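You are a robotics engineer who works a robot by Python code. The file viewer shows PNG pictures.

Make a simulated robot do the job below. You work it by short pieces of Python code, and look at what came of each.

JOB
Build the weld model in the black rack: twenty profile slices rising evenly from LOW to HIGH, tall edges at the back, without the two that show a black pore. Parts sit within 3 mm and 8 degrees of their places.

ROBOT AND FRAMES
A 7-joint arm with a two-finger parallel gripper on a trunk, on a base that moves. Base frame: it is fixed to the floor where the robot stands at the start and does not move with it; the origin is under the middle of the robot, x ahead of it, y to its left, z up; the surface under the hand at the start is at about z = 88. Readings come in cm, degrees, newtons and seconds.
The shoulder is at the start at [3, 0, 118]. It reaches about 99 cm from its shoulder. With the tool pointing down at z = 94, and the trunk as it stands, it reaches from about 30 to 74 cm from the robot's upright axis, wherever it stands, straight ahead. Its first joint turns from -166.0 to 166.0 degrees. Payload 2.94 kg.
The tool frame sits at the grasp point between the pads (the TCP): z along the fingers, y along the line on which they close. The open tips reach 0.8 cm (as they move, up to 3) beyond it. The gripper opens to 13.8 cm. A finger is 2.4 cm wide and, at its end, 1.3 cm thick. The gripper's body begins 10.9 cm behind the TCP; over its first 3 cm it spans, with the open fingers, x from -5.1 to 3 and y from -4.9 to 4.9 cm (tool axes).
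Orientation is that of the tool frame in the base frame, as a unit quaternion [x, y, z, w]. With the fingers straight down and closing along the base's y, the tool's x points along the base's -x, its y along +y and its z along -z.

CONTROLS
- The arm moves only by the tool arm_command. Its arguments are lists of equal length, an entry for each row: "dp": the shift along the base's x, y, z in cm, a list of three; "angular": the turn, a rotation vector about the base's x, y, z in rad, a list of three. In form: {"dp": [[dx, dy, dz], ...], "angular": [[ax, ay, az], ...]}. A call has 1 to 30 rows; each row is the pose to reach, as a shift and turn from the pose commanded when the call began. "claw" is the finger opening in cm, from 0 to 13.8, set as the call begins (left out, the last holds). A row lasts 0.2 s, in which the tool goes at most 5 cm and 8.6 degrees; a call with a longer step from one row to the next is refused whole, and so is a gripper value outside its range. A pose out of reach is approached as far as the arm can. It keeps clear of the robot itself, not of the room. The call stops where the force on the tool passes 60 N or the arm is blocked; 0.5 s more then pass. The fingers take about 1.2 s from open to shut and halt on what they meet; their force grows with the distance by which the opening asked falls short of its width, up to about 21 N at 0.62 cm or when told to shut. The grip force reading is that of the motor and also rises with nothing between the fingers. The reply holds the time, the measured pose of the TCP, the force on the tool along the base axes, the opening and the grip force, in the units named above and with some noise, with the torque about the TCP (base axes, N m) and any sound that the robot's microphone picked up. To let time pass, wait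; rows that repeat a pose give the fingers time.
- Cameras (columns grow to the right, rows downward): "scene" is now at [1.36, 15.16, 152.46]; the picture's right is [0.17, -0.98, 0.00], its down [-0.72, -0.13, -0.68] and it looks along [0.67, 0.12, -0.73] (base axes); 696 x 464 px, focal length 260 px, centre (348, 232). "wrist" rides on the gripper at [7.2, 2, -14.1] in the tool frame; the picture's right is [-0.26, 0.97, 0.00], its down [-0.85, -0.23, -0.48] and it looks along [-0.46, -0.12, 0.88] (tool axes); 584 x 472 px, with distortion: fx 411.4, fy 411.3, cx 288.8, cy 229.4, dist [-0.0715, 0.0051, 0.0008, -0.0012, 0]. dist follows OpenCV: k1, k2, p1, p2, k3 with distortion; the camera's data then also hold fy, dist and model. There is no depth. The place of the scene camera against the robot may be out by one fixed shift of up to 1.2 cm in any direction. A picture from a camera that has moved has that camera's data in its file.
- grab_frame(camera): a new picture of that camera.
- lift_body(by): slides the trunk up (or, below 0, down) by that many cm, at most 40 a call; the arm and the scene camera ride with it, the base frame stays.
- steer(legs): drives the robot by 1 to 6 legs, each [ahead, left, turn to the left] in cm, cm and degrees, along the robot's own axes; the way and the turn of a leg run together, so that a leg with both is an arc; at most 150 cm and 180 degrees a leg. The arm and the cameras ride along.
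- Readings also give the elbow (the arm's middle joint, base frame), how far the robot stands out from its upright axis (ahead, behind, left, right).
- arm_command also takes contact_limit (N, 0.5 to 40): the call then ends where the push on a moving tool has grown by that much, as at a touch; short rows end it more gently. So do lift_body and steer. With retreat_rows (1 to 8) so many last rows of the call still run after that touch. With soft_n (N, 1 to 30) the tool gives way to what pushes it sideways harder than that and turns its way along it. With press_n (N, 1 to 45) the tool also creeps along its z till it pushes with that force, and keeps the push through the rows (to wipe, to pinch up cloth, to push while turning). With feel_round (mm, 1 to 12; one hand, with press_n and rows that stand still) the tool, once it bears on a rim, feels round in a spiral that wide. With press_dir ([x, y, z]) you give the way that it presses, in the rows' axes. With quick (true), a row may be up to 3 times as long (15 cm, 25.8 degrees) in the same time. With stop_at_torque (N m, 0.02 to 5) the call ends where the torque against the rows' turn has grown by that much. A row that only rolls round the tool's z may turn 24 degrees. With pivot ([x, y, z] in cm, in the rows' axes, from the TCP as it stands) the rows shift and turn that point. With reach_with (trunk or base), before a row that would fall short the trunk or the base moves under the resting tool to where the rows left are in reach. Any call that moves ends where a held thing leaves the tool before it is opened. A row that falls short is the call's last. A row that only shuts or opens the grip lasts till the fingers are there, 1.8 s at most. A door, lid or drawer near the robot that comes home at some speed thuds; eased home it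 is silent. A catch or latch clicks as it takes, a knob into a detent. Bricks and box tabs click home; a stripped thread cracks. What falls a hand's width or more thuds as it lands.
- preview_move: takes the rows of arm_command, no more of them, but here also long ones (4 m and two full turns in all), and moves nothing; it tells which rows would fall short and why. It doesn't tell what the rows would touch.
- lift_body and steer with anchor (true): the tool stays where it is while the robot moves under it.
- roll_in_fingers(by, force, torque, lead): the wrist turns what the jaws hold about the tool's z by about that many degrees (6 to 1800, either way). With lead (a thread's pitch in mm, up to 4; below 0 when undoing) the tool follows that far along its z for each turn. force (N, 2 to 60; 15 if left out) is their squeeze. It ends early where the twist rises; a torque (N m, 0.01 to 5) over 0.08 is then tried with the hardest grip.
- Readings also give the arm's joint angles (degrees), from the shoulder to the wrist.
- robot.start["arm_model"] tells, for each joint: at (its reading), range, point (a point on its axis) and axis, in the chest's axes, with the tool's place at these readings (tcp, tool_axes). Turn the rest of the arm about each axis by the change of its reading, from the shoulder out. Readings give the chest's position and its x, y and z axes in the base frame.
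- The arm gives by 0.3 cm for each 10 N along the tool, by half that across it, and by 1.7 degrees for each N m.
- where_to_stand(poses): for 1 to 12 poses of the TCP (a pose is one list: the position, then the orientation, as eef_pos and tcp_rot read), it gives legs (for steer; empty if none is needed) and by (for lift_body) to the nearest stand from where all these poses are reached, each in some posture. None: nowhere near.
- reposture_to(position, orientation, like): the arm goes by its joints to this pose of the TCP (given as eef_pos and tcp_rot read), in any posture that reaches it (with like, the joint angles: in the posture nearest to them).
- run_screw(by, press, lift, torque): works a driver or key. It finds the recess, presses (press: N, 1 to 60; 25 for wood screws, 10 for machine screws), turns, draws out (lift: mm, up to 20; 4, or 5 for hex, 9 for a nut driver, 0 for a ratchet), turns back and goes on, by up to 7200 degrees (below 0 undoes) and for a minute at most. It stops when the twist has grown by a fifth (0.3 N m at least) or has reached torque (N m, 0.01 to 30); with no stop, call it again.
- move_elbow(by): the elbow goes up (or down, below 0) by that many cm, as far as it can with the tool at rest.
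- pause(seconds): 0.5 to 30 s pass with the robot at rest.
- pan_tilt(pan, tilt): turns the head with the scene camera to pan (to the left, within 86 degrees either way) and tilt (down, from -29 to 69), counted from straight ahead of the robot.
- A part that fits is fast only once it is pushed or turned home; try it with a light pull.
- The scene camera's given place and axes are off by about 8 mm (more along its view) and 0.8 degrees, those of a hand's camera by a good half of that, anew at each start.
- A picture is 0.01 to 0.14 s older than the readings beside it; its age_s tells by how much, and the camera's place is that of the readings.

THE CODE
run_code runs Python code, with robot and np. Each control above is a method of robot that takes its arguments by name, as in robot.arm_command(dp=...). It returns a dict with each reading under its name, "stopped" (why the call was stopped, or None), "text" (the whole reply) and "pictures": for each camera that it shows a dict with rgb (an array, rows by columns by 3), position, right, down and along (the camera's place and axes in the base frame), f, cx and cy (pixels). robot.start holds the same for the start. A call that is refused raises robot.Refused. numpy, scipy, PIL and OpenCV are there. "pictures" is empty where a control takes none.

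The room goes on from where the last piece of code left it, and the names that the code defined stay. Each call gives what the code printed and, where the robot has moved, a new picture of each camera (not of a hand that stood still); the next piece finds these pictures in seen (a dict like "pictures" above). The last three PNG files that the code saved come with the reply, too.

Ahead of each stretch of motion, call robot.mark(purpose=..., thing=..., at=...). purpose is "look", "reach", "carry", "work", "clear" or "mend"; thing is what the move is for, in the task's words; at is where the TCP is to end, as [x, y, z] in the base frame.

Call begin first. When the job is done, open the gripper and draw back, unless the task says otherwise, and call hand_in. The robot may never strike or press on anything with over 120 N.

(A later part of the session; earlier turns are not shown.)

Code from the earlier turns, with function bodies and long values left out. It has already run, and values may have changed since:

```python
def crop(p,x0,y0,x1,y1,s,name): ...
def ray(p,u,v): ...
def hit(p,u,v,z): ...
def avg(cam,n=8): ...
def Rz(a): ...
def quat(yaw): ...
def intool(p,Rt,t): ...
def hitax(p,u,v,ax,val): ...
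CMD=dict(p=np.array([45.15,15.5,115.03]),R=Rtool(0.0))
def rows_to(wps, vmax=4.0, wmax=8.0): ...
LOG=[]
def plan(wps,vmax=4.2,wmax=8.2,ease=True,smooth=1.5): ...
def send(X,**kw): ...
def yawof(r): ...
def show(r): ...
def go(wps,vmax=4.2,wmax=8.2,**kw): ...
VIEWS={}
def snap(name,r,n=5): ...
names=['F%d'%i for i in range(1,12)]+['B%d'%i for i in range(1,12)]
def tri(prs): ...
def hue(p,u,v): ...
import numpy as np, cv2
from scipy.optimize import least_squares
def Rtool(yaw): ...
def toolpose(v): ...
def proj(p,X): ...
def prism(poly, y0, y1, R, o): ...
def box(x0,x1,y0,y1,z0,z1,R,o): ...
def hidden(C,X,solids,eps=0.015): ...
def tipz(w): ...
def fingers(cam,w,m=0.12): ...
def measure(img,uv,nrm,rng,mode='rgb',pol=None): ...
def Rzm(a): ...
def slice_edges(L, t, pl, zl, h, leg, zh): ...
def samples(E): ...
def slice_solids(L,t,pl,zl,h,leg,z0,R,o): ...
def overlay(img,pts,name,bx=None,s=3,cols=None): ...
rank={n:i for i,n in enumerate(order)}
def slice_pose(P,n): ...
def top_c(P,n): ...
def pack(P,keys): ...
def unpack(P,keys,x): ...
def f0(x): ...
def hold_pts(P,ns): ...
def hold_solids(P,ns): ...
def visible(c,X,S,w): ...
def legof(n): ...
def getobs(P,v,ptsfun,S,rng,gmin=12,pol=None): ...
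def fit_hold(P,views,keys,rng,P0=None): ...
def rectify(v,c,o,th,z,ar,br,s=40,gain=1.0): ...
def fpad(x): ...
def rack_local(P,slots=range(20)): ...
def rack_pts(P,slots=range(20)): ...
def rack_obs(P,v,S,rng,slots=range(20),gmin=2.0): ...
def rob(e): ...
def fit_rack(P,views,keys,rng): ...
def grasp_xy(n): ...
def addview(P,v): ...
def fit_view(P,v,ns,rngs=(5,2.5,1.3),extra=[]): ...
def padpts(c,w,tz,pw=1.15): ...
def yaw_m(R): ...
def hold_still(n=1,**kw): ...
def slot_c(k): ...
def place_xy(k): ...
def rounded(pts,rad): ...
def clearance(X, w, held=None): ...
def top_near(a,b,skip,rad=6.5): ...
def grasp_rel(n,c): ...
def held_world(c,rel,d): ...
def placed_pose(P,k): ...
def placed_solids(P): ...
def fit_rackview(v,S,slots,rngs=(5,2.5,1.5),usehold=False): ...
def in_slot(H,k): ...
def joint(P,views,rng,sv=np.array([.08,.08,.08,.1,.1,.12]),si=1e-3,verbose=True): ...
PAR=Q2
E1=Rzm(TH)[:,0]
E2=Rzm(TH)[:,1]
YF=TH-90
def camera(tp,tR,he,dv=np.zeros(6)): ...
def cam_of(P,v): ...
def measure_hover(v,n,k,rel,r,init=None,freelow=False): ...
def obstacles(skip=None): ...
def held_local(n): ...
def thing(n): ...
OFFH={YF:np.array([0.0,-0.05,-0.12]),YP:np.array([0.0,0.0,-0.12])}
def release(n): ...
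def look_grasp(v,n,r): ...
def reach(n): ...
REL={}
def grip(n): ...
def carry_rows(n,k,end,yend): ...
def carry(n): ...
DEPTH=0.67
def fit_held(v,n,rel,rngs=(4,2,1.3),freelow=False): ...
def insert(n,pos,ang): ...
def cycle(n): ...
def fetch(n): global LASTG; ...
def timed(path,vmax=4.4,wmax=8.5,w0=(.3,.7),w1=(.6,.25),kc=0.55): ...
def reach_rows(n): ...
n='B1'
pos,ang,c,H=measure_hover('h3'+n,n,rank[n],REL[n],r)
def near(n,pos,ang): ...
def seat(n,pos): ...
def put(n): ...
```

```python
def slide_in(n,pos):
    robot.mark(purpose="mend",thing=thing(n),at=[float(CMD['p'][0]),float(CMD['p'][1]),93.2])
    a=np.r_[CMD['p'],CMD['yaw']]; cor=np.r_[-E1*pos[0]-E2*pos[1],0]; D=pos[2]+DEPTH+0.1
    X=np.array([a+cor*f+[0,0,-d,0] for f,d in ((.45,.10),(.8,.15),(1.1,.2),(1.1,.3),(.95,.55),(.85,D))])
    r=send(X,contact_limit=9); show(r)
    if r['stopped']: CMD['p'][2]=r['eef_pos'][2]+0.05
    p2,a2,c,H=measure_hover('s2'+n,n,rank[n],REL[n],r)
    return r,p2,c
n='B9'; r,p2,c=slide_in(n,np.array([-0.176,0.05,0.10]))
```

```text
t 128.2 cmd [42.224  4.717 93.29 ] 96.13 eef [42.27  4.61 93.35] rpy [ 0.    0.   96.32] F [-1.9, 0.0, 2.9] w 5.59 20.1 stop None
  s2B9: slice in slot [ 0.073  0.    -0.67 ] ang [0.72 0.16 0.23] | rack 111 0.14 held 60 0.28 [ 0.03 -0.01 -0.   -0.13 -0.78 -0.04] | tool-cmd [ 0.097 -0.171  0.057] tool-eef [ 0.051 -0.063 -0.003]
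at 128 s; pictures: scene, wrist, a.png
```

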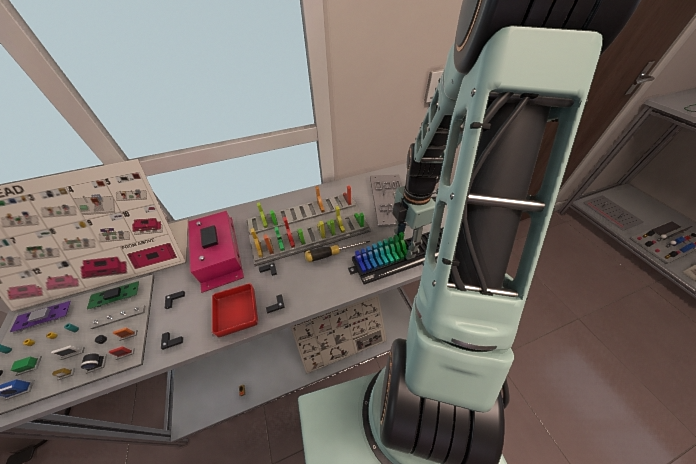

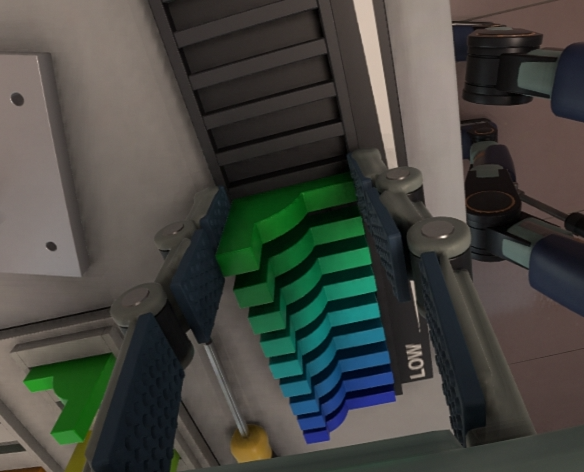

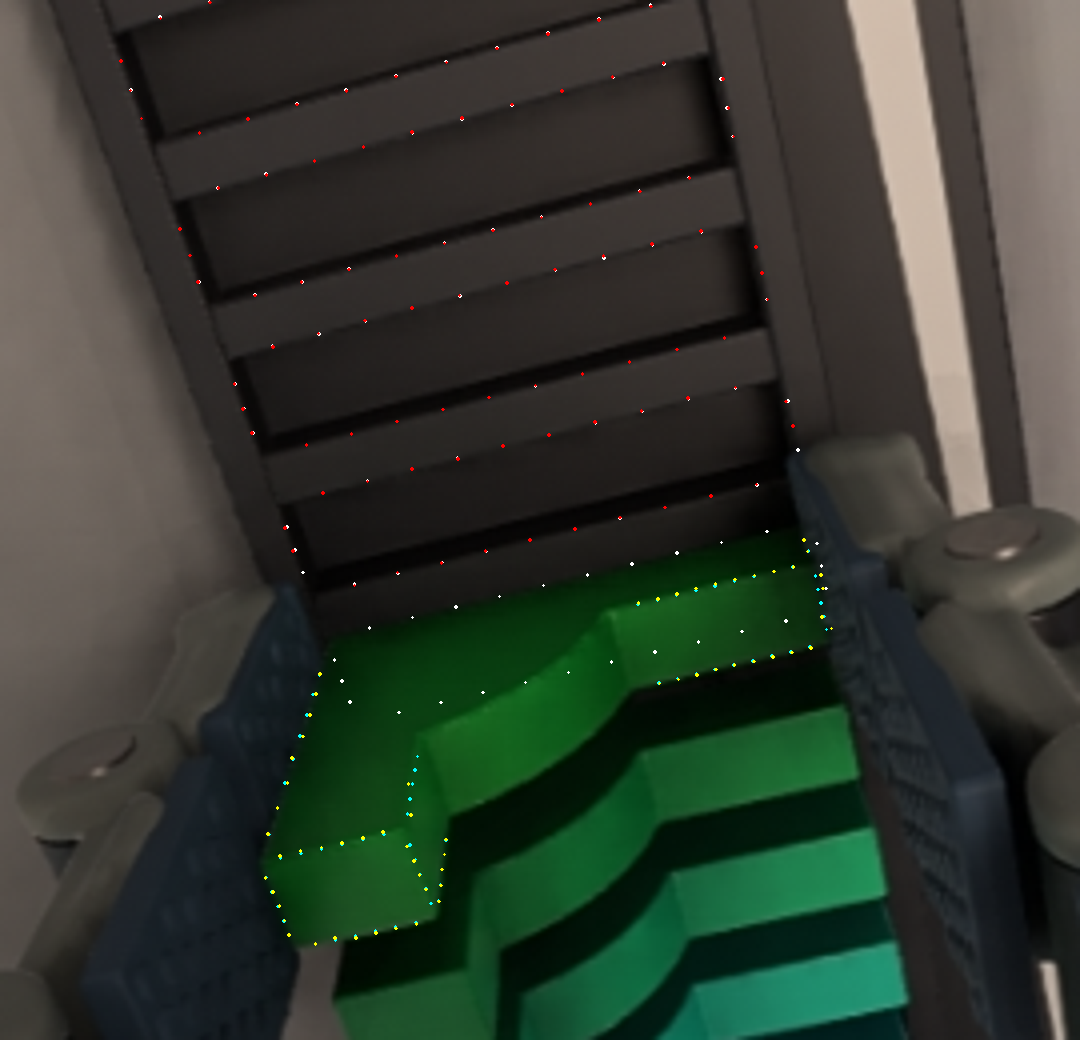

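```python
HOV=0.5; MEAN=np.array([0.095,-0.145]); OFFR=np.array([0.10,-0.10,-0.02])
def insert(n,pos,ang,c):
    a=np.r_[CMD['p'],CMD['yaw']]; cur=(c['tp']-CMD['p'])[:2]; drift=(MEAN-cur)*np.array([.4,.6])
    cor=np.r_[-E1*pos[0]-E2*pos[1],-ang[2]*0.5]-np.r_[drift,0,0]; s=np.r_[0.06*E1+0.085*E2,0]; z=pos[2]
    X=np.array([a+cor+s*f+[0,0,-d,0] for f,d in ((-1,max(z-.2,.03)),(-.9,z+.06),(0,z+.16),(1,z+.27),(.4,z+.52),(0,z+DEPTH+.1))])
    r=send(X,contact_limit=9); show(r)
    if r['stopped']: CMD['p'][2]=r['eef_pos'][2]+0.05
    p2,a2,c,H=measure_hover('s'+n,n,rank[n],REL[n],r)
    return r,p2,c
def put(n):
    global MEAN
    grip(n); r=carry(n); pos,ang,c,H=measure_hover('h'+n,n,rank[n],REL[n],r)
    assert abs(pos[0])<.4 and abs(pos[1])<.4 and .15<pos[2]<1.0 and np.abs(ang).max()<3 and H['err']<.45, 'hover'
    r,p2,c=insert(n,pos,ang,c)
    assert p2[2]<-0.52, 'seat'
    free=(c['tp']-CMD['p'])[:2]-0.015*np.array(r['ft_force'][:2]); MEAN=0.75*MEAN+0.25*free; OFFR[:2]=MEAN+[0.01,0.03]; print('  free offset',free,'mean',MEAN)
    return r
r=cycle('F11')
```

```text
t 128.8 cmd [42.224  4.717 93.29 ] 96.13 eef [42.17  4.62 93.16] rpy [ 0.    0.   96.32] F [0.1, 0.2, -1.2] w 6.8 0.1 stop None
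F11 rows 27 clear (0.53, 'F11', np.float64(24.2))
t 134.6 cmd [56.913 14.516 93.32 ] -84.08 eef [57.05 14.41 92.95] rpy [  0.08  -0.09 -84.  ] F [-0.1, 0.2, 0.2] w 6.8 0.0 stop None
  gF11: pts 74 0.26 tool-want (back,left,up) [ 0.05   0.005 -0.238] rpy [ 0.02 -0.04  0.03] tool-cmd [ 0.129 -0.069 -0.338] tool-eef [-0.008  0.037  0.032]
t 135.1 cmd [56.864 14.506 93.558] -84.08 eef [57.07 14.42 93.3 ] rpy [  0.15  -0.17 -84.  ] F [0.6, 0.3, 0.3] w 6.8 0.0 stop None
  g2F11: pts 77 0.19 tool-want (back,left,up) [0.067 0.009 0.123] rpy [ 0.12 -0.09  0.08] tool-cmd [ 0.195 -0.054 -0.215] tool-eef [-0.011  0.032  0.043]
t 136.2 cmd [56.864 14.506 93.558] -84.08 eef [56.97 14.38 93.23] rpy [  0.15  -0.17 -84.  ] F [-0.5, -0.1, -0.1] w 5.65 21.0 stop None
  rel [-0.431  0.     2.277] 65 0.22
F11 carry rows 28 clear (0.32, 'B9', np.float64(28.0))
t 142.2 cmd [42.337  2.888 94.558] 95.92 eef [42.61  2.94 94.1 ] rpy [ 0.08 -0.09 96.16] F [0.0, -0.1, 0.0] w 5.65 20.2 stop None
  hF11: slice in slot [0.151 0.019 0.273] ang [-0.3   0.27 -0.29] | rack 123 0.18 held 89 0.24 [ 0.02  0.02 -0.01 -0.25  0.36  0.19] | tool-cmd [ 0.273 -0.041 -0.256] tool-eef [-0.    -0.092  0.202]
t 143.8 cmd [42.26   2.917 93.516] 96.07 eef [42.28  2.81 93.24] rpy [-0.09 -0.08 96.16] F [2.9, 0.1, 0.9] w 5.65 20.9 stop None
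  sF11: slice in slot [-0.062  0.031 -0.634] ang [0.19 0.28 0.04] | rack 111 0.17 held 61 0.27 [ 0.01  0.02 -0.02 -0.35 -0.13 -0.16] | tool-cmd [ 0.141 -0.101 -0.128] tool-eef [0.122 0.005 0.148]
  free offset [ 0.098 -0.103] mean [ 0.096 -0.134]
  joints [31.6, 29.1, 6.3, 117.3, -5.3, 33.7, -117.6]
at 144 s; pictures: scene, wrist, b.png, a.png
```

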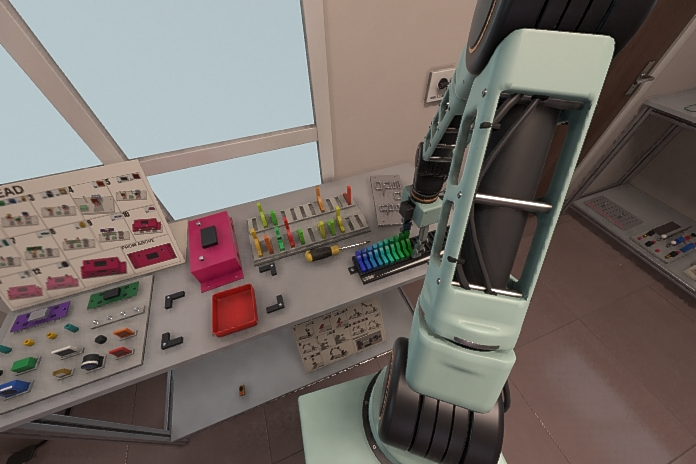

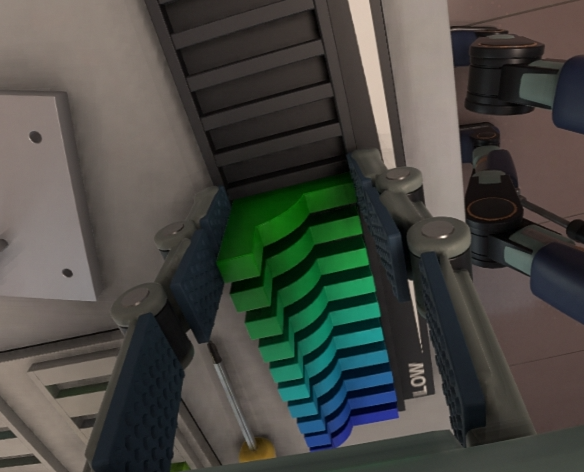

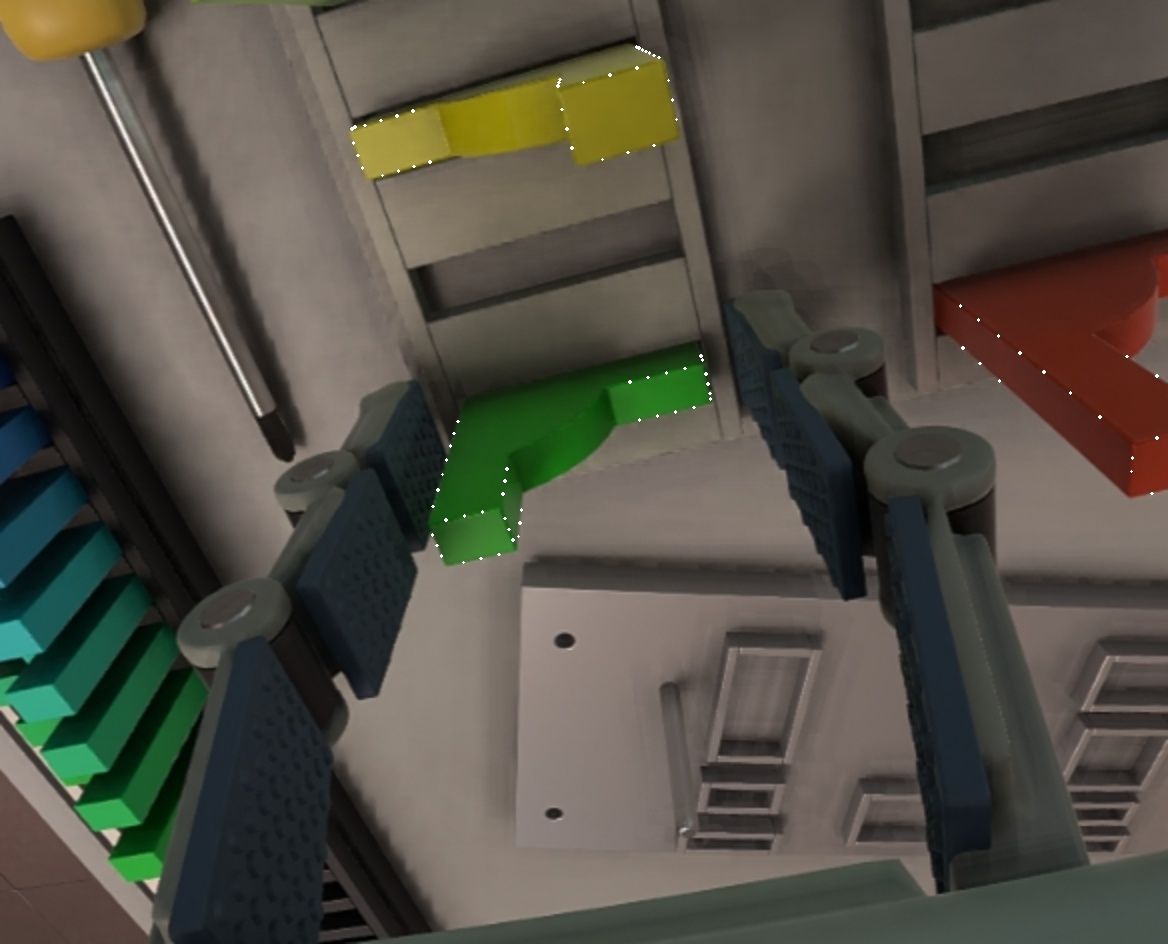

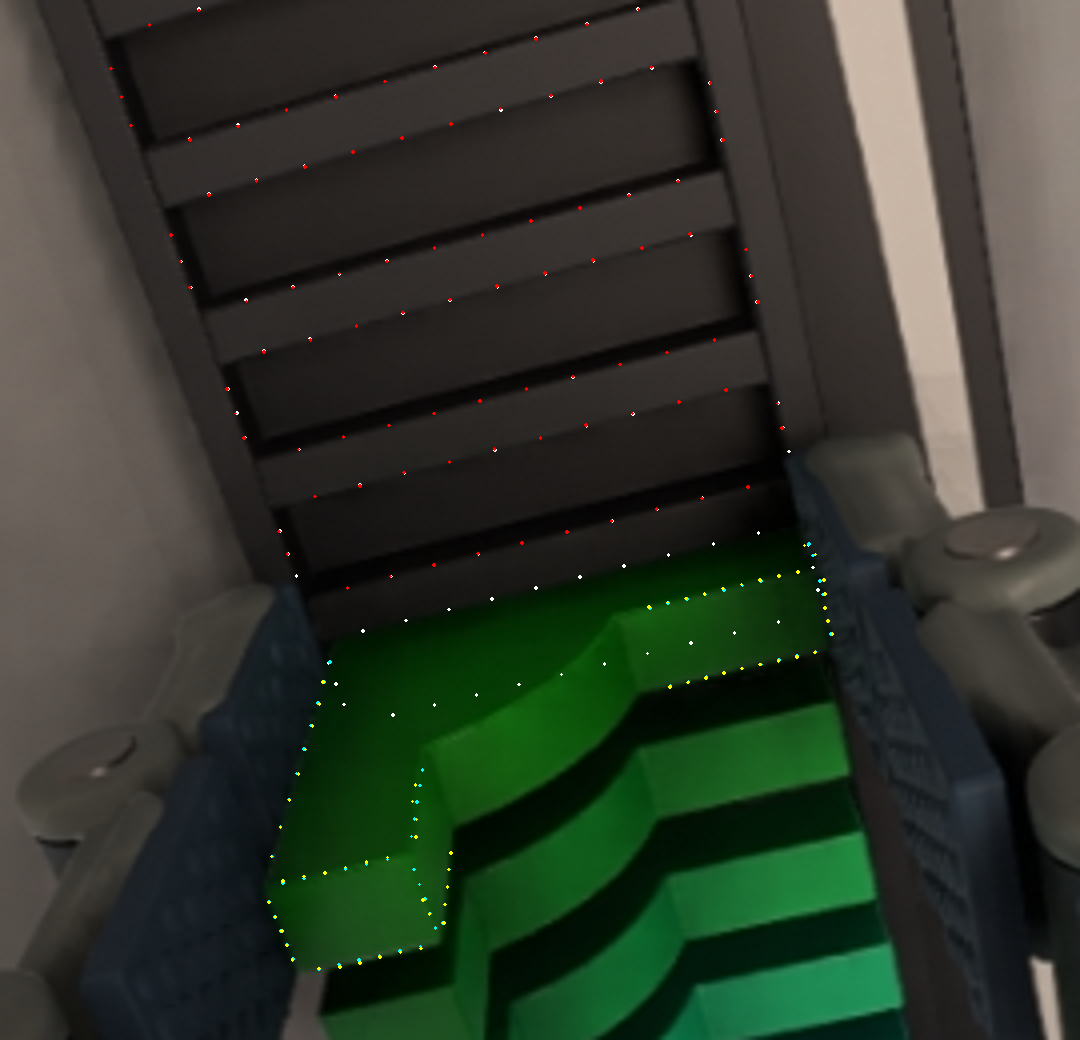

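```python
CMD['p'][2]-=0.18
PAR['hs']=np.array([1.12,5.72,90.06])
def hslot_pts(P,ns):
    sw,sl,z=P['hs']; X=[];T=[];K=[]
    x,t=samples([((-sl/2,sw/2,z),(sl/2,sw/2,z),10),((-sl/2,-sw/2,z),(sl/2,-sw/2,z),10),((-sl/2,-sw/2,z),(-sl/2,sw/2,z),4),((sl/2,-sw/2,z),(sl/2,sw/2,z),4)])
    k=np.array([(0,-1,0)]*10+[(0,1,0)]*10+[(1,0,0)]*4+[(-1,0,0)]*4,float)
    for n in ns:
        R,o=slice_pose(P,n); X.append(x@R.T+o);T.append(t@R.T);K.append(k@R.T)
    return np.vstack(X),np.vstack(T),np.vstack(K)
def hslot_obs(P,v,ns,S,rng):
    V=VIEWS[v]; c=cam_of(P,v); X,T,K=hslot_pts(P,ns)
    m=visible(c,X,S,V['width'])&visible(c,X+.2*K,S,V['width'])&visible(c,X-.2*K,S,V['width'])
    D=c['position']-X; D/=np.linalg.norm(D,axis=1)[:,None]; m&=(D*K).sum(1)>0.15
    uv=proj(c,X); d=proj(c,X+0.05*T)-uv; d/=np.linalg.norm(d,axis=1)[:,None]; nrm=np.stack([-d[:,1],d[:,0]],1)
    nrm*=np.sign(((proj(c,X+0.05*K)-uv)*nrm).sum(1))[:,None]; idx=np.where(m)[0]
    if len(idx)==0: return X[idx],uv[idx],nrm[idx],np.zeros(0)
    off,g=measure(V['f32'].mean(2,keepdims=True),uv[idx],nrm[idx],rng,pol=-np.ones(len(idx))); k=g>6; idx=idx[k]
    return X[idx],uv[idx]+nrm[idx]*off[k,None],nrm[idx],np.clip(g[k]/20,0.3,1)
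def fit_view(P,v,ns,rngs=(6,3,1.3),extra=[],dbg=False):
    S=hold_solids(P,ns)+extra; X,T=hold_pts(P,ns); emp=[n for n in names if n not in ns]
    for rng in rngs:
        idx,uv,n,w=getobs(P,v,lambda Q:(X,T),S,rng); X2,uv2,n2,w2=hslot_obs(P,v,emp,S,rng)
        XX=np.vstack([X[idx],X2]);uv=np.vstack([uv,uv2]);n=np.vstack([n,n2]);w=np.r_[w,w2]
        def f(x):
            c=camera(*VIEWS[v]['tool'],P['he'],x); return np.r_[rob(((proj(c,XX)-uv)*n).sum(1)*w/(0.3*rng)),x/np.array([.12,.12,.12,.15,.15,.25])]
        s=least_squares(f,P['v'+v]); P['v'+v]=s.x
    c=cam_of(P,v); e=((proj(c,XX)-uv)*n).sum(1)
    if dbg: print(v,len(idx),len(X2),'slice err',np.median(np.abs(e[:len(idx)])).round(2),'slot err',np.median(np.abs(e[len(idx):])).round(2),np.median(e[len(idx):]).round(2))
    return c,len(XX),float(np.median(np.abs(e)))
for v in ['gF6','g2B10','gB9','g2F11']:
    old=cam_of(PAR,v)['tp']; c,_,_=fit_view(PAR,v,VIEWS[v]['in'],dbg=True); print(c['tp']-old)
```

```text
gF6 166 27 slice err 0.28 slot err 0.71 0.71
[-0.005  0.003 -0.003]
g2B10 119 38 slice err 0.27 slot err 0.22 0.22
[ 0.003  0.005 -0.022]
gB9 134 7 slice err 0.2 slot err 1.23 1.23
[-0.    -0.    -0.002]
g2F11 74 15 slice err 0.23 slot err 0.61 0.61
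[ 0.004  0.005 -0.013]
at 144 s; pictures: none, as the robot has not moved
```

```python
r=cycle('B3'); r=cycle('F5')
```

```text
t 144.3 cmd [42.26   2.917 93.336] 96.07 eef [42.09  2.86 93.24] rpy [-0.09 -0.08 96.16] F [-0.3, 0.3, 0.7] w 6.78 0.1 stop None
B3 rows 28 clear (0.44, 'F11', np.float64(0.0))
t 150.3 cmd [65.227 41.107 93.32 ] -84.08 eef [65.11 40.95 93.13] rpy [ -0.24   0.09 -83.84] F [0.0, 0.8, 0.1] w 6.78 0.0 stop None
  gB3: pts 179 0.3 tool-want (back,left,up) [-0.239 -0.023 -0.011] rpy [-0.25  0.2   0.14] tool-cmd [-0.156 -0.127 -0.111] tool-eef [-0.039  0.03   0.079]
t 151.0 cmd [65.462 41.154 93.331] -84.08 eef [65.46 41.06 93.25] rpy [ -0.25  -0.07 -83.84] F [-0.3, -0.2, 0.2] w 6.78 0.1 stop None
  g2B3: pts 181 0.31 tool-want (back,left,up) [0.073 0.075 0.012] rpy [-0.3   0.15  0.21] tool-cmd [-0.091 -0.045 -0.099] tool-eef [-0.088  0.048 -0.018]
t 152.0 cmd [65.462 41.154 93.331] -84.08 eef [65.45 41.05 93.3 ] rpy [ -0.25  -0.07 -83.84] F [-0.2, 0.1, -0.4] w 5.59 20.0 stop None
  rel [-0.478  0.     2.229] 160 0.34
B3 carry rows 29 clear (0.34, 'F11', np.float64(29.0))
t 158.3 cmd [42.512  1.155 94.511] 95.92 eef [42.63  1.08 94.36] rpy [ 0.08 -0.09 96.16] F [-0.1, 0.0, -0.2] w 5.59 20.9 stop None
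  hB3: slice in slot [-0.048  0.026  0.491] ang [-0.02  0.67 -0.34] | rack 122 0.12 held 90 0.25 [ 0.04  0.02 -0.01 -0.59  0.06  0.31] | tool-cmd [ 0.094 -0.039 -0.04 ] tool-eef [-0.024  0.036  0.111]
t 159.7 cmd [42.562  1.191 93.25 ] 96.09 eef [42.44  1.24 93.24] rpy [ 0.09  0.08 96.32] F [-0.3, -0.4, 2.4] w 5.59 20.6 stop None
  sB3: slice in slot [-0.044  0.041 -0.646] ang [0.39 0.53 0.  ] | rack 120 0.16 held 62 0.25 [ 0.03  0.02 -0.01 -0.51 -0.4   0.07] | tool-cmd [ 0.04  -0.087  0.086] tool-eef [ 0.162 -0.136  0.095]
  free offset [ 0.045 -0.081] mean [ 0.083 -0.121]
  joints [32.9, 30.4, 5.7, 115.3, -5.1, 34.6, -119.8]
t 160.3 cmd [42.562  1.191 93.25 ] 96.09 eef [42.46  1.08 93.16] rpy [ 0.    0.   96.32] F [-0.1, -0.1, 0.2] w 6.79 0.0 stop None
F5 rows 28 clear (0.53, 'F5', np.float64(25.0))
t 166.4 cmd [54.941 33.611 93.32 ] -84.08 eef [54.89 33.53 93.1 ] rpy [ -0.16   0.01 -83.84] F [0.1, -0.5, -0.3] w 6.79 0.1 stop None
  gF5: pts 162 0.39 tool-want (back,left,up) [-0.047  0.045  0.018] rpy [-0.23  0.06  0.33] tool-cmd [ 0.029 -0.04  -0.082] tool-eef [0.08  0.042 0.138]
t 167.4 cmd [54.941 33.611 93.32 ] -84.08 eef [54.89 33.47 93.34] rpy [ -0.16   0.01 -83.84] F [0.8, 0.1, -0.8] w 5.59 20.3 stop None
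  rel [-0.443  0.     2.254] 140 0.36
F5 carry rows 29 clear (0.33, 'B3', np.float64(29.0))
t 173.7 cmd [42.697 -0.514 94.536] 95.92 eef [42.8  -0.65 94.43] rpy [-0.07  0.25 95.84] F [0.0, 0.1, -0.7] w 5.59 20.4 stop None
  hF5: slice in slot [ 0.101 -0.12   0.407] ang [-0.27  0.29 -0.41] | rack 121 0.17 held 85 0.22 [ 0.06  0.01 -0.01 -0.35  0.12  0.3 ] | tool-cmd [ 0.209 -0.129 -0.123] tool-eef [ 0.106  0.007 -0.017]
t 175.4 cmd [42.636 -0.41  93.359] 96.13 eef [42.57 -0.5  93.27] rpy [-0.32  0.18 96.  ] F [2.5, 0.2, 0.8] w 5.59 20.0 stop None
  sF5: slice in slot [-0.011  0.058 -0.616] ang [ 0.4  -0.07 -0.03] | rack 119 0.16 held 62 0.28 [ 0.03 -0.01 -0.01 -0.11 -0.54 -0.11] | tool-cmd [ 0.113 -0.118  0.029] tool-eef [ 0.179 -0.029  0.118]
  free offset [ 0.076 -0.121] mean [ 0.081 -0.121]
  joints [33.7, 30.8, 4.5, 113.8, -4.0, 35.2, -122.3]
at 175 s; pictures: scene, wrist, b.png, a.png
```

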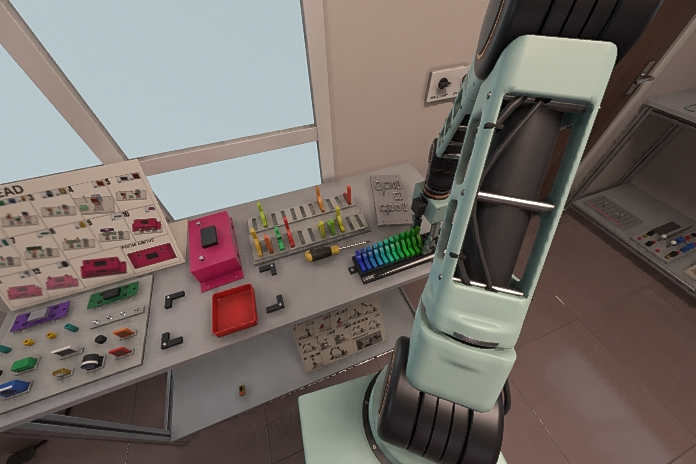

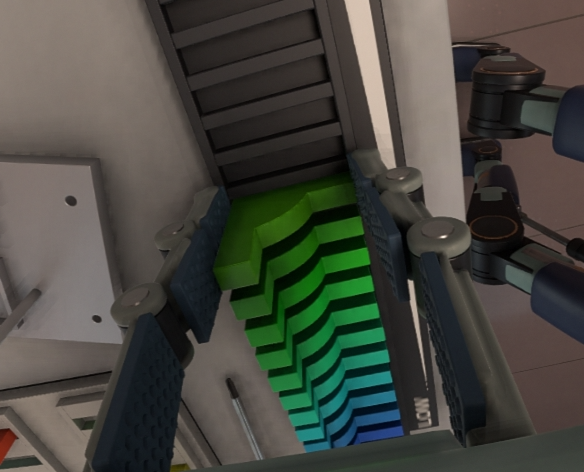

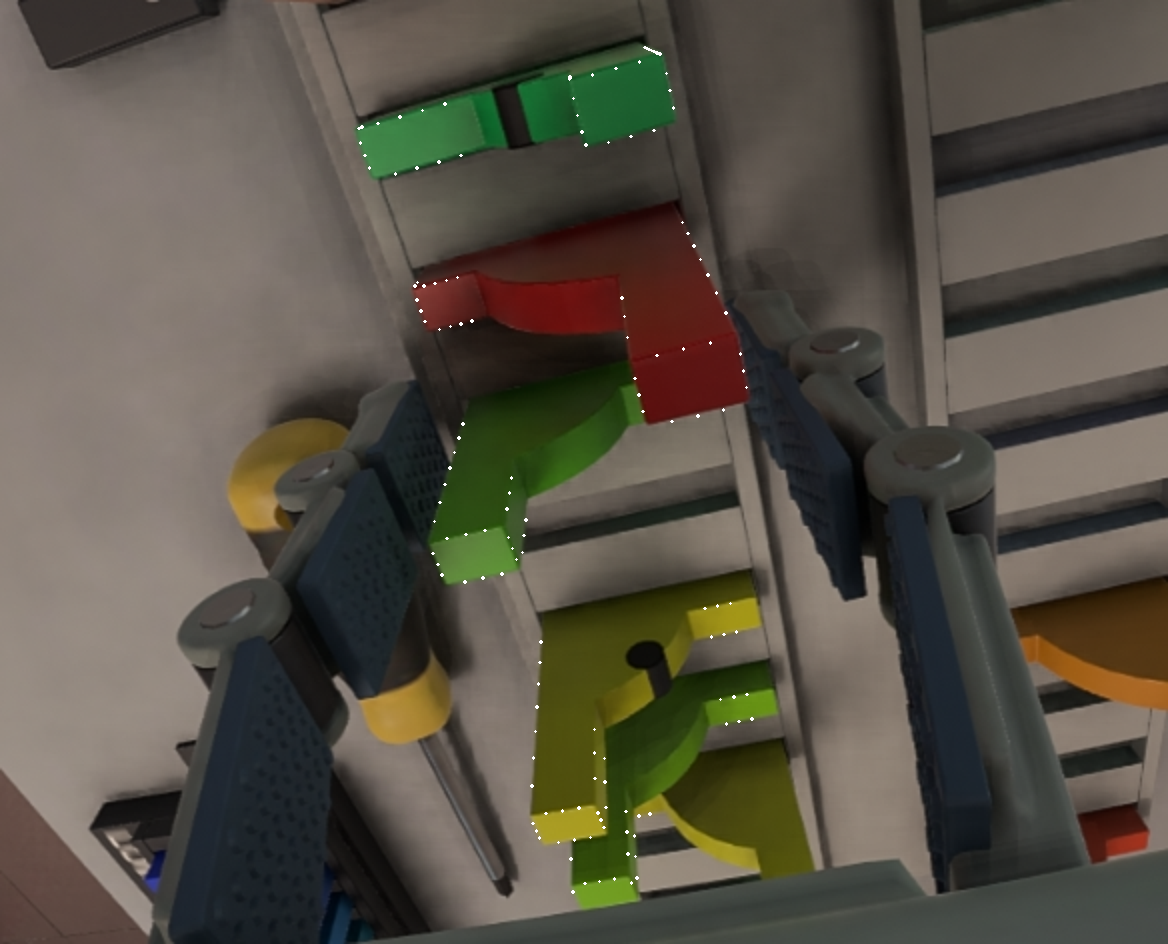

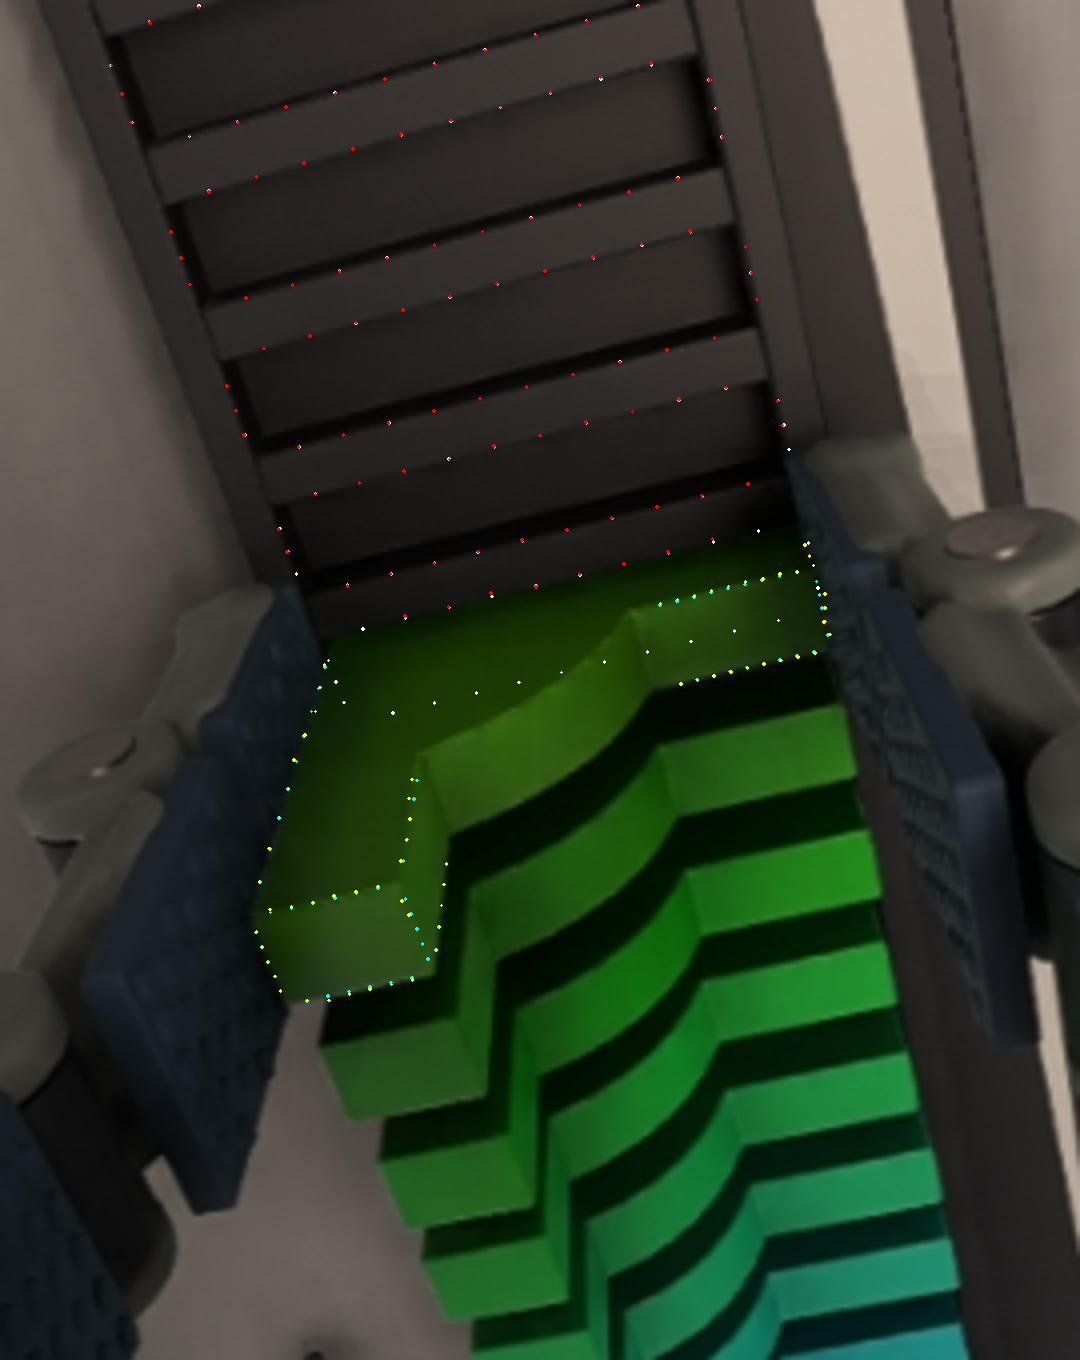

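```python
PAR['hs'][0]=1.18; OFFH[YF]=np.array([0.03,-0.07,-0.09])
r=cycle('F8'); r=cycle('B2')
```

```text
t 175.9 cmd [42.636 -0.41  93.359] 96.13 eef [42.37 -0.48 93.25] rpy [ 0.01  0.16 96.24] F [0.5, 0.2, 0.2] w 6.8 0.0 stop None
F8 rows 28 clear (0.47, 'F5', np.float64(0.0))
t 181.9 cmd [55.977 24.054 93.31 ] -84.08 eef [56.01 23.79 93.34] rpy [  0.     0.   -83.92] F [0.3, 0.2, -0.2] w 6.8 0.0 stop None
  gF8: pts 133 0.29 tool-want (back,left,up) [ 0.042 -0.123  0.045] rpy [0.15 0.05 0.41] tool-cmd [ 0.085 -0.188 -0.045] tool-eef [ 0.052  0.076 -0.075]
t 182.9 cmd [55.977 24.054 93.31 ] -84.08 eef [56.   23.8  93.33] rpy [  0.     0.   -83.92] F [0.1, -0.5, -0.5] w 5.61 20.4 stop None
  rel [-0.281  0.     2.182] 119 0.27
F8 carry rows 29 clear (0.18, 'F5', np.float64(29.0))
t 189.2 cmd [42.859 -2.044 94.464] 95.92 eef [42.9  -1.93 94.43] rpy [ 0.09  0.08 95.84] F [-0.1, 0.2, -0.1] w 5.61 19.9 stop None
  hF8: slice in slot [ 0.016 -0.011  0.539] ang [-0.13  0.32 -0.36] | rack 120 0.16 held 87 0.18 [ 0.03  0.02 -0.   -0.19  0.1   0.31] | tool-cmd [ 0.14  -0.061  0.016] tool-eef [ 0.099 -0.175  0.05 ]
t 190.7 cmd [42.866 -1.999 93.154] 96.1 eef [42.9  -2.14 93.13] rpy [ 0.    0.   95.84] F [-0.4, 0.3, 2.4] w 5.61 20.2 stop None
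  sF8: slice in slot [ 0.026  0.026 -0.638] ang [ 0.24  0.2  -0.08] | rack 109 0.18 held 61 0.18 [ 0.02  0.02 -0.01 -0.16 -0.26  0.04] | tool-cmd [ 0.134 -0.096  0.145] tool-eef [0.1   0.045 0.169]
  free offset [ 0.14  -0.101] mean [ 0.096 -0.116]
  joints [34.9, 32.3, 4.3, 111.3, -4.1, 36.6, -123.9]
t 191.3 cmd [42.866 -1.999 93.154] 96.1 eef [42.91 -2.12 93.06] rpy [ 0.    0.   95.84] F [1.4, 1.0, 0.1] w 6.82 0.0 stop None
B2 rows 20 clear (0.49, 'B2', np.float64(16.8))
t 195.8 cmd [64.96  43.474 93.18 ] 95.92 eef [65.01 43.31 93.14] rpy [ 0.  0. 96.] F [0.5, -0.1, -0.4] w 6.82 0.0 stop None
  gB2: pts 107 0.24 tool-want (back,left,up) [-0.114 -0.042 -0.082] rpy [ 0.11  0.09 -0.1 ] tool-cmd [-0.009 -0.113 -0.042] tool-eef [-0.059  0.05  -0.002]
t 197.0 cmd [64.96  43.474 93.18 ] 95.92 eef [65.   43.3  93.18] rpy [-0.08  0.09 96.  ] F [0.7, -0.9, 0.5] w 5.62 20.7 stop None
  rel [-0.46   0.     2.134] 89 0.26
B2 carry rows 21 clear (0.33, 'F8', np.float64(21.0))
t 201.5 cmd [43.038 -3.918 94.415] 95.92 eef [43.27 -4.2  94.33] rpy [ 0.09  0.08 96.08] F [0.0, -0.8, -0.5] w 5.62 20.7 stop None
  hB2: slice in slot [ 0.155 -0.349  0.457] ang [ 0.18  0.36 -0.24] | rack 113 0.16 held 88 0.27 [ 0.06  0.02 -0.   -0.28 -0.29  0.21] | tool-cmd [ 0.326 -0.357 -0.065] tool-eef [ 0.095 -0.075  0.02 ]
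t 203.2 cmd [42.941 -3.732 93.188] 96.04 eef [42.94 -4.   94.01] rpy [ 0.02  0.32 95.91] F [0.0, -1.9, 0.9] w 5.62 20.3 stop stopped in row 6: the force on the tool changed by as much as was asked; the commanded pose now lies on the row's line, as far along as the tool got
  sB2: slice in slot [-0.098  0.112  0.127] ang [ 0.56  0.16 -0.07] | rack 123 0.17 held 62 0.25 [ 0.02 -0.    0.   -0.13 -0.73 -0.  ] | tool-cmd [ 0.098 -0.156 -0.036] tool-eef [0.098 0.112 0.014]
Traceback (most recent call last):
  File "code50", line 3, in <module>
    r=cycle('F8'); r=cycle('B2')
                     ~~~~~^^^^^^
  File "code37", line 17, in cycle
    fetch(n); r=put(n); print('  joints',r['joint angles']); return r
                ~~~^^^
  File "code47", line 16, in put
    assert p2[2]<-0.52, 'seat'
           ^^^^^^^^^^^
AssertionError: seat
at 203 s; pictures: scene, wrist, b.png, a.png
```

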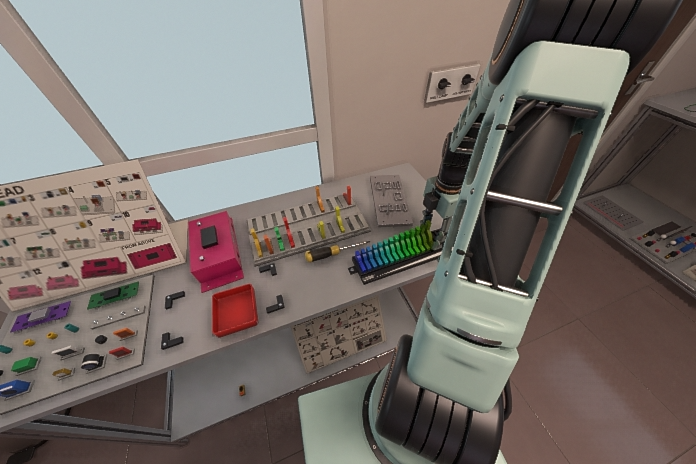

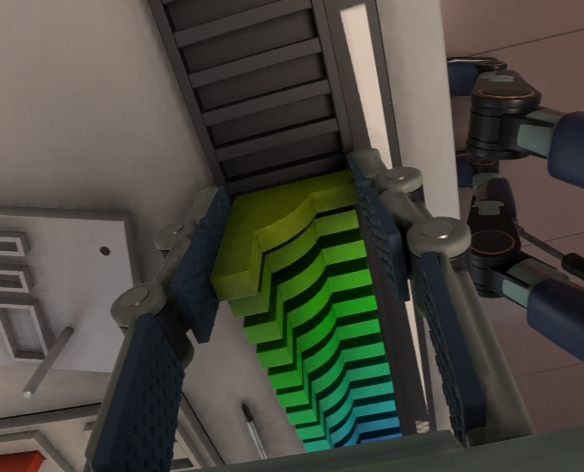

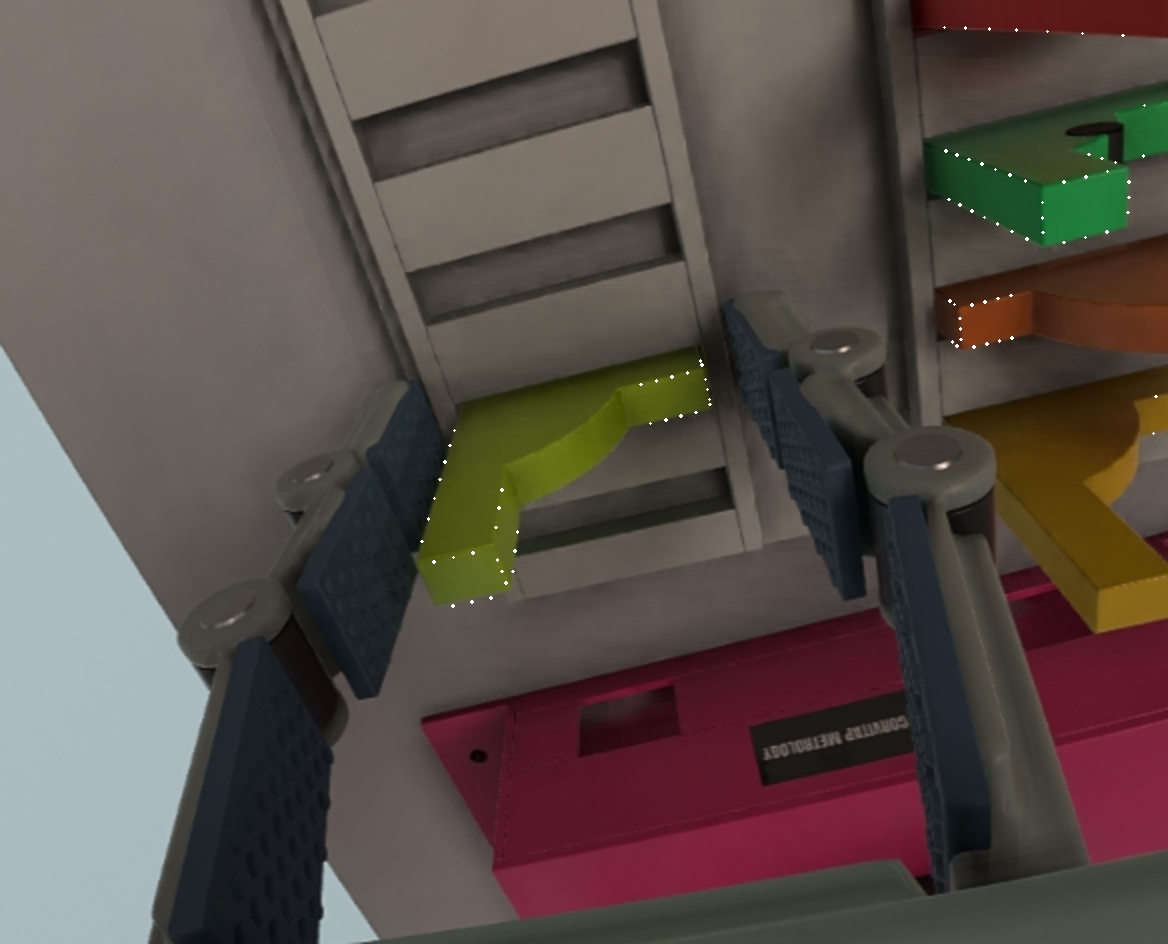

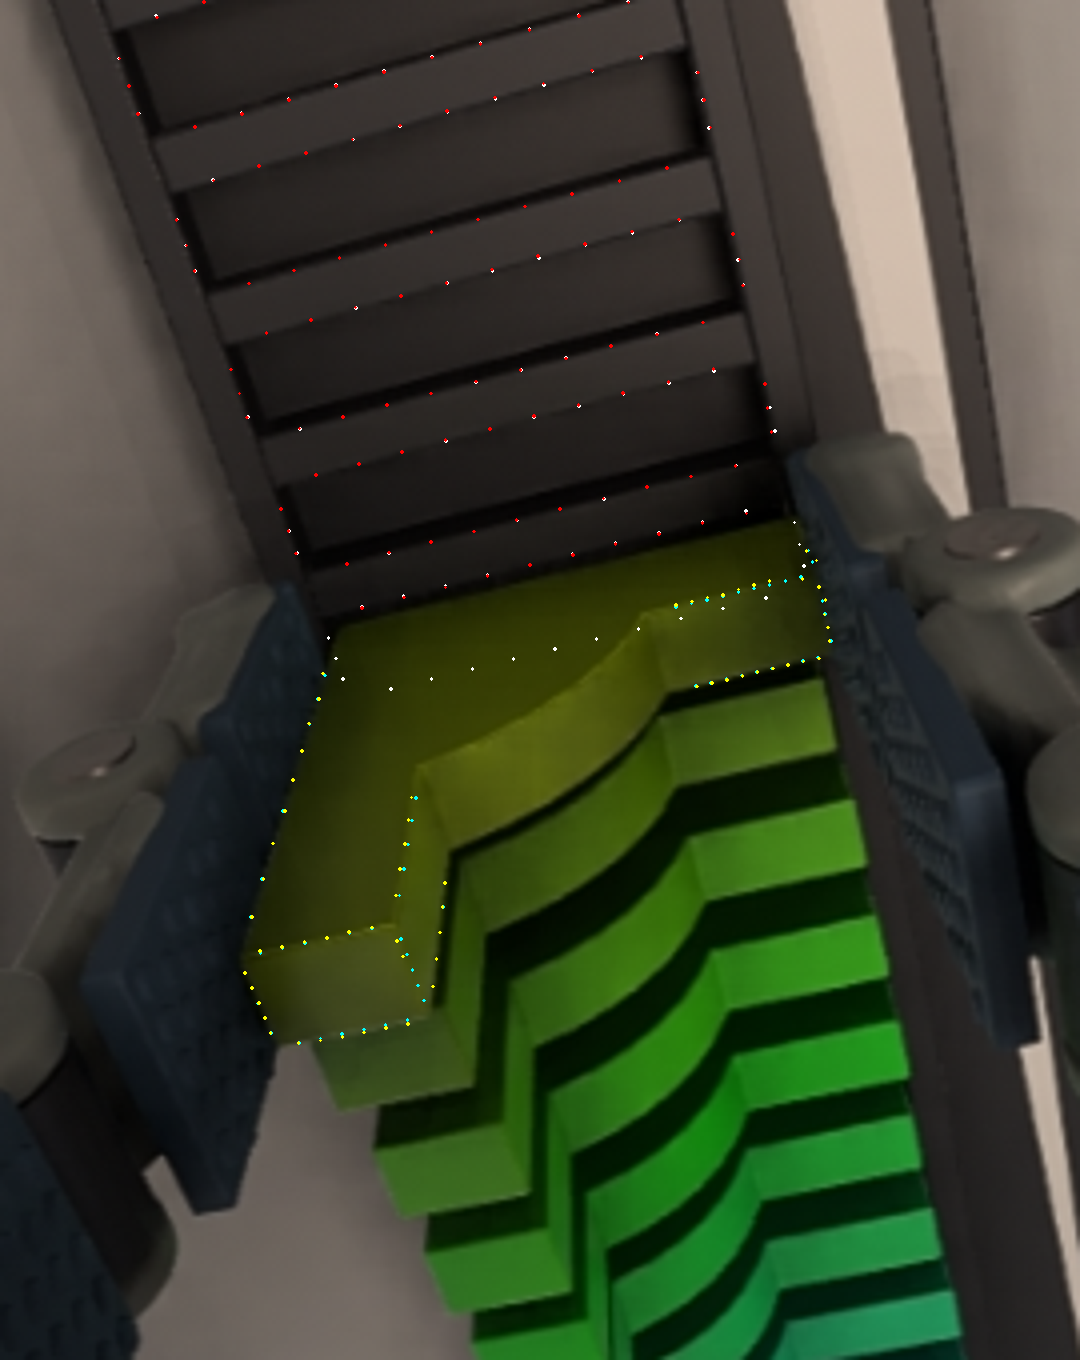

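```python
n='B2'; r,p2,c=slide_in(n,np.array([-0.085,0.105,0.127]))
```

```text
t 204.8 cmd [43.022 -3.813 93.163] 96.04 eef [43.08 -3.9  93.16] rpy [ 0.02  0.32 95.91] F [-0.7, -3.1, 1.0] w 5.62 20.2 stop None
  s2B2: slice in slot [ 0.05   0.037 -0.626] ang [ 0.45  0.26 -0.09] | rack 120 0.18 held 64 0.29 [ 0.03  0.01 -0.   -0.25 -0.65 -0.03] | tool-cmd [ 0.183 -0.12   0.107] tool-eef [ 0.125 -0.032  0.11 ]
at 205 s; pictures: scene, wrist, a.png
```

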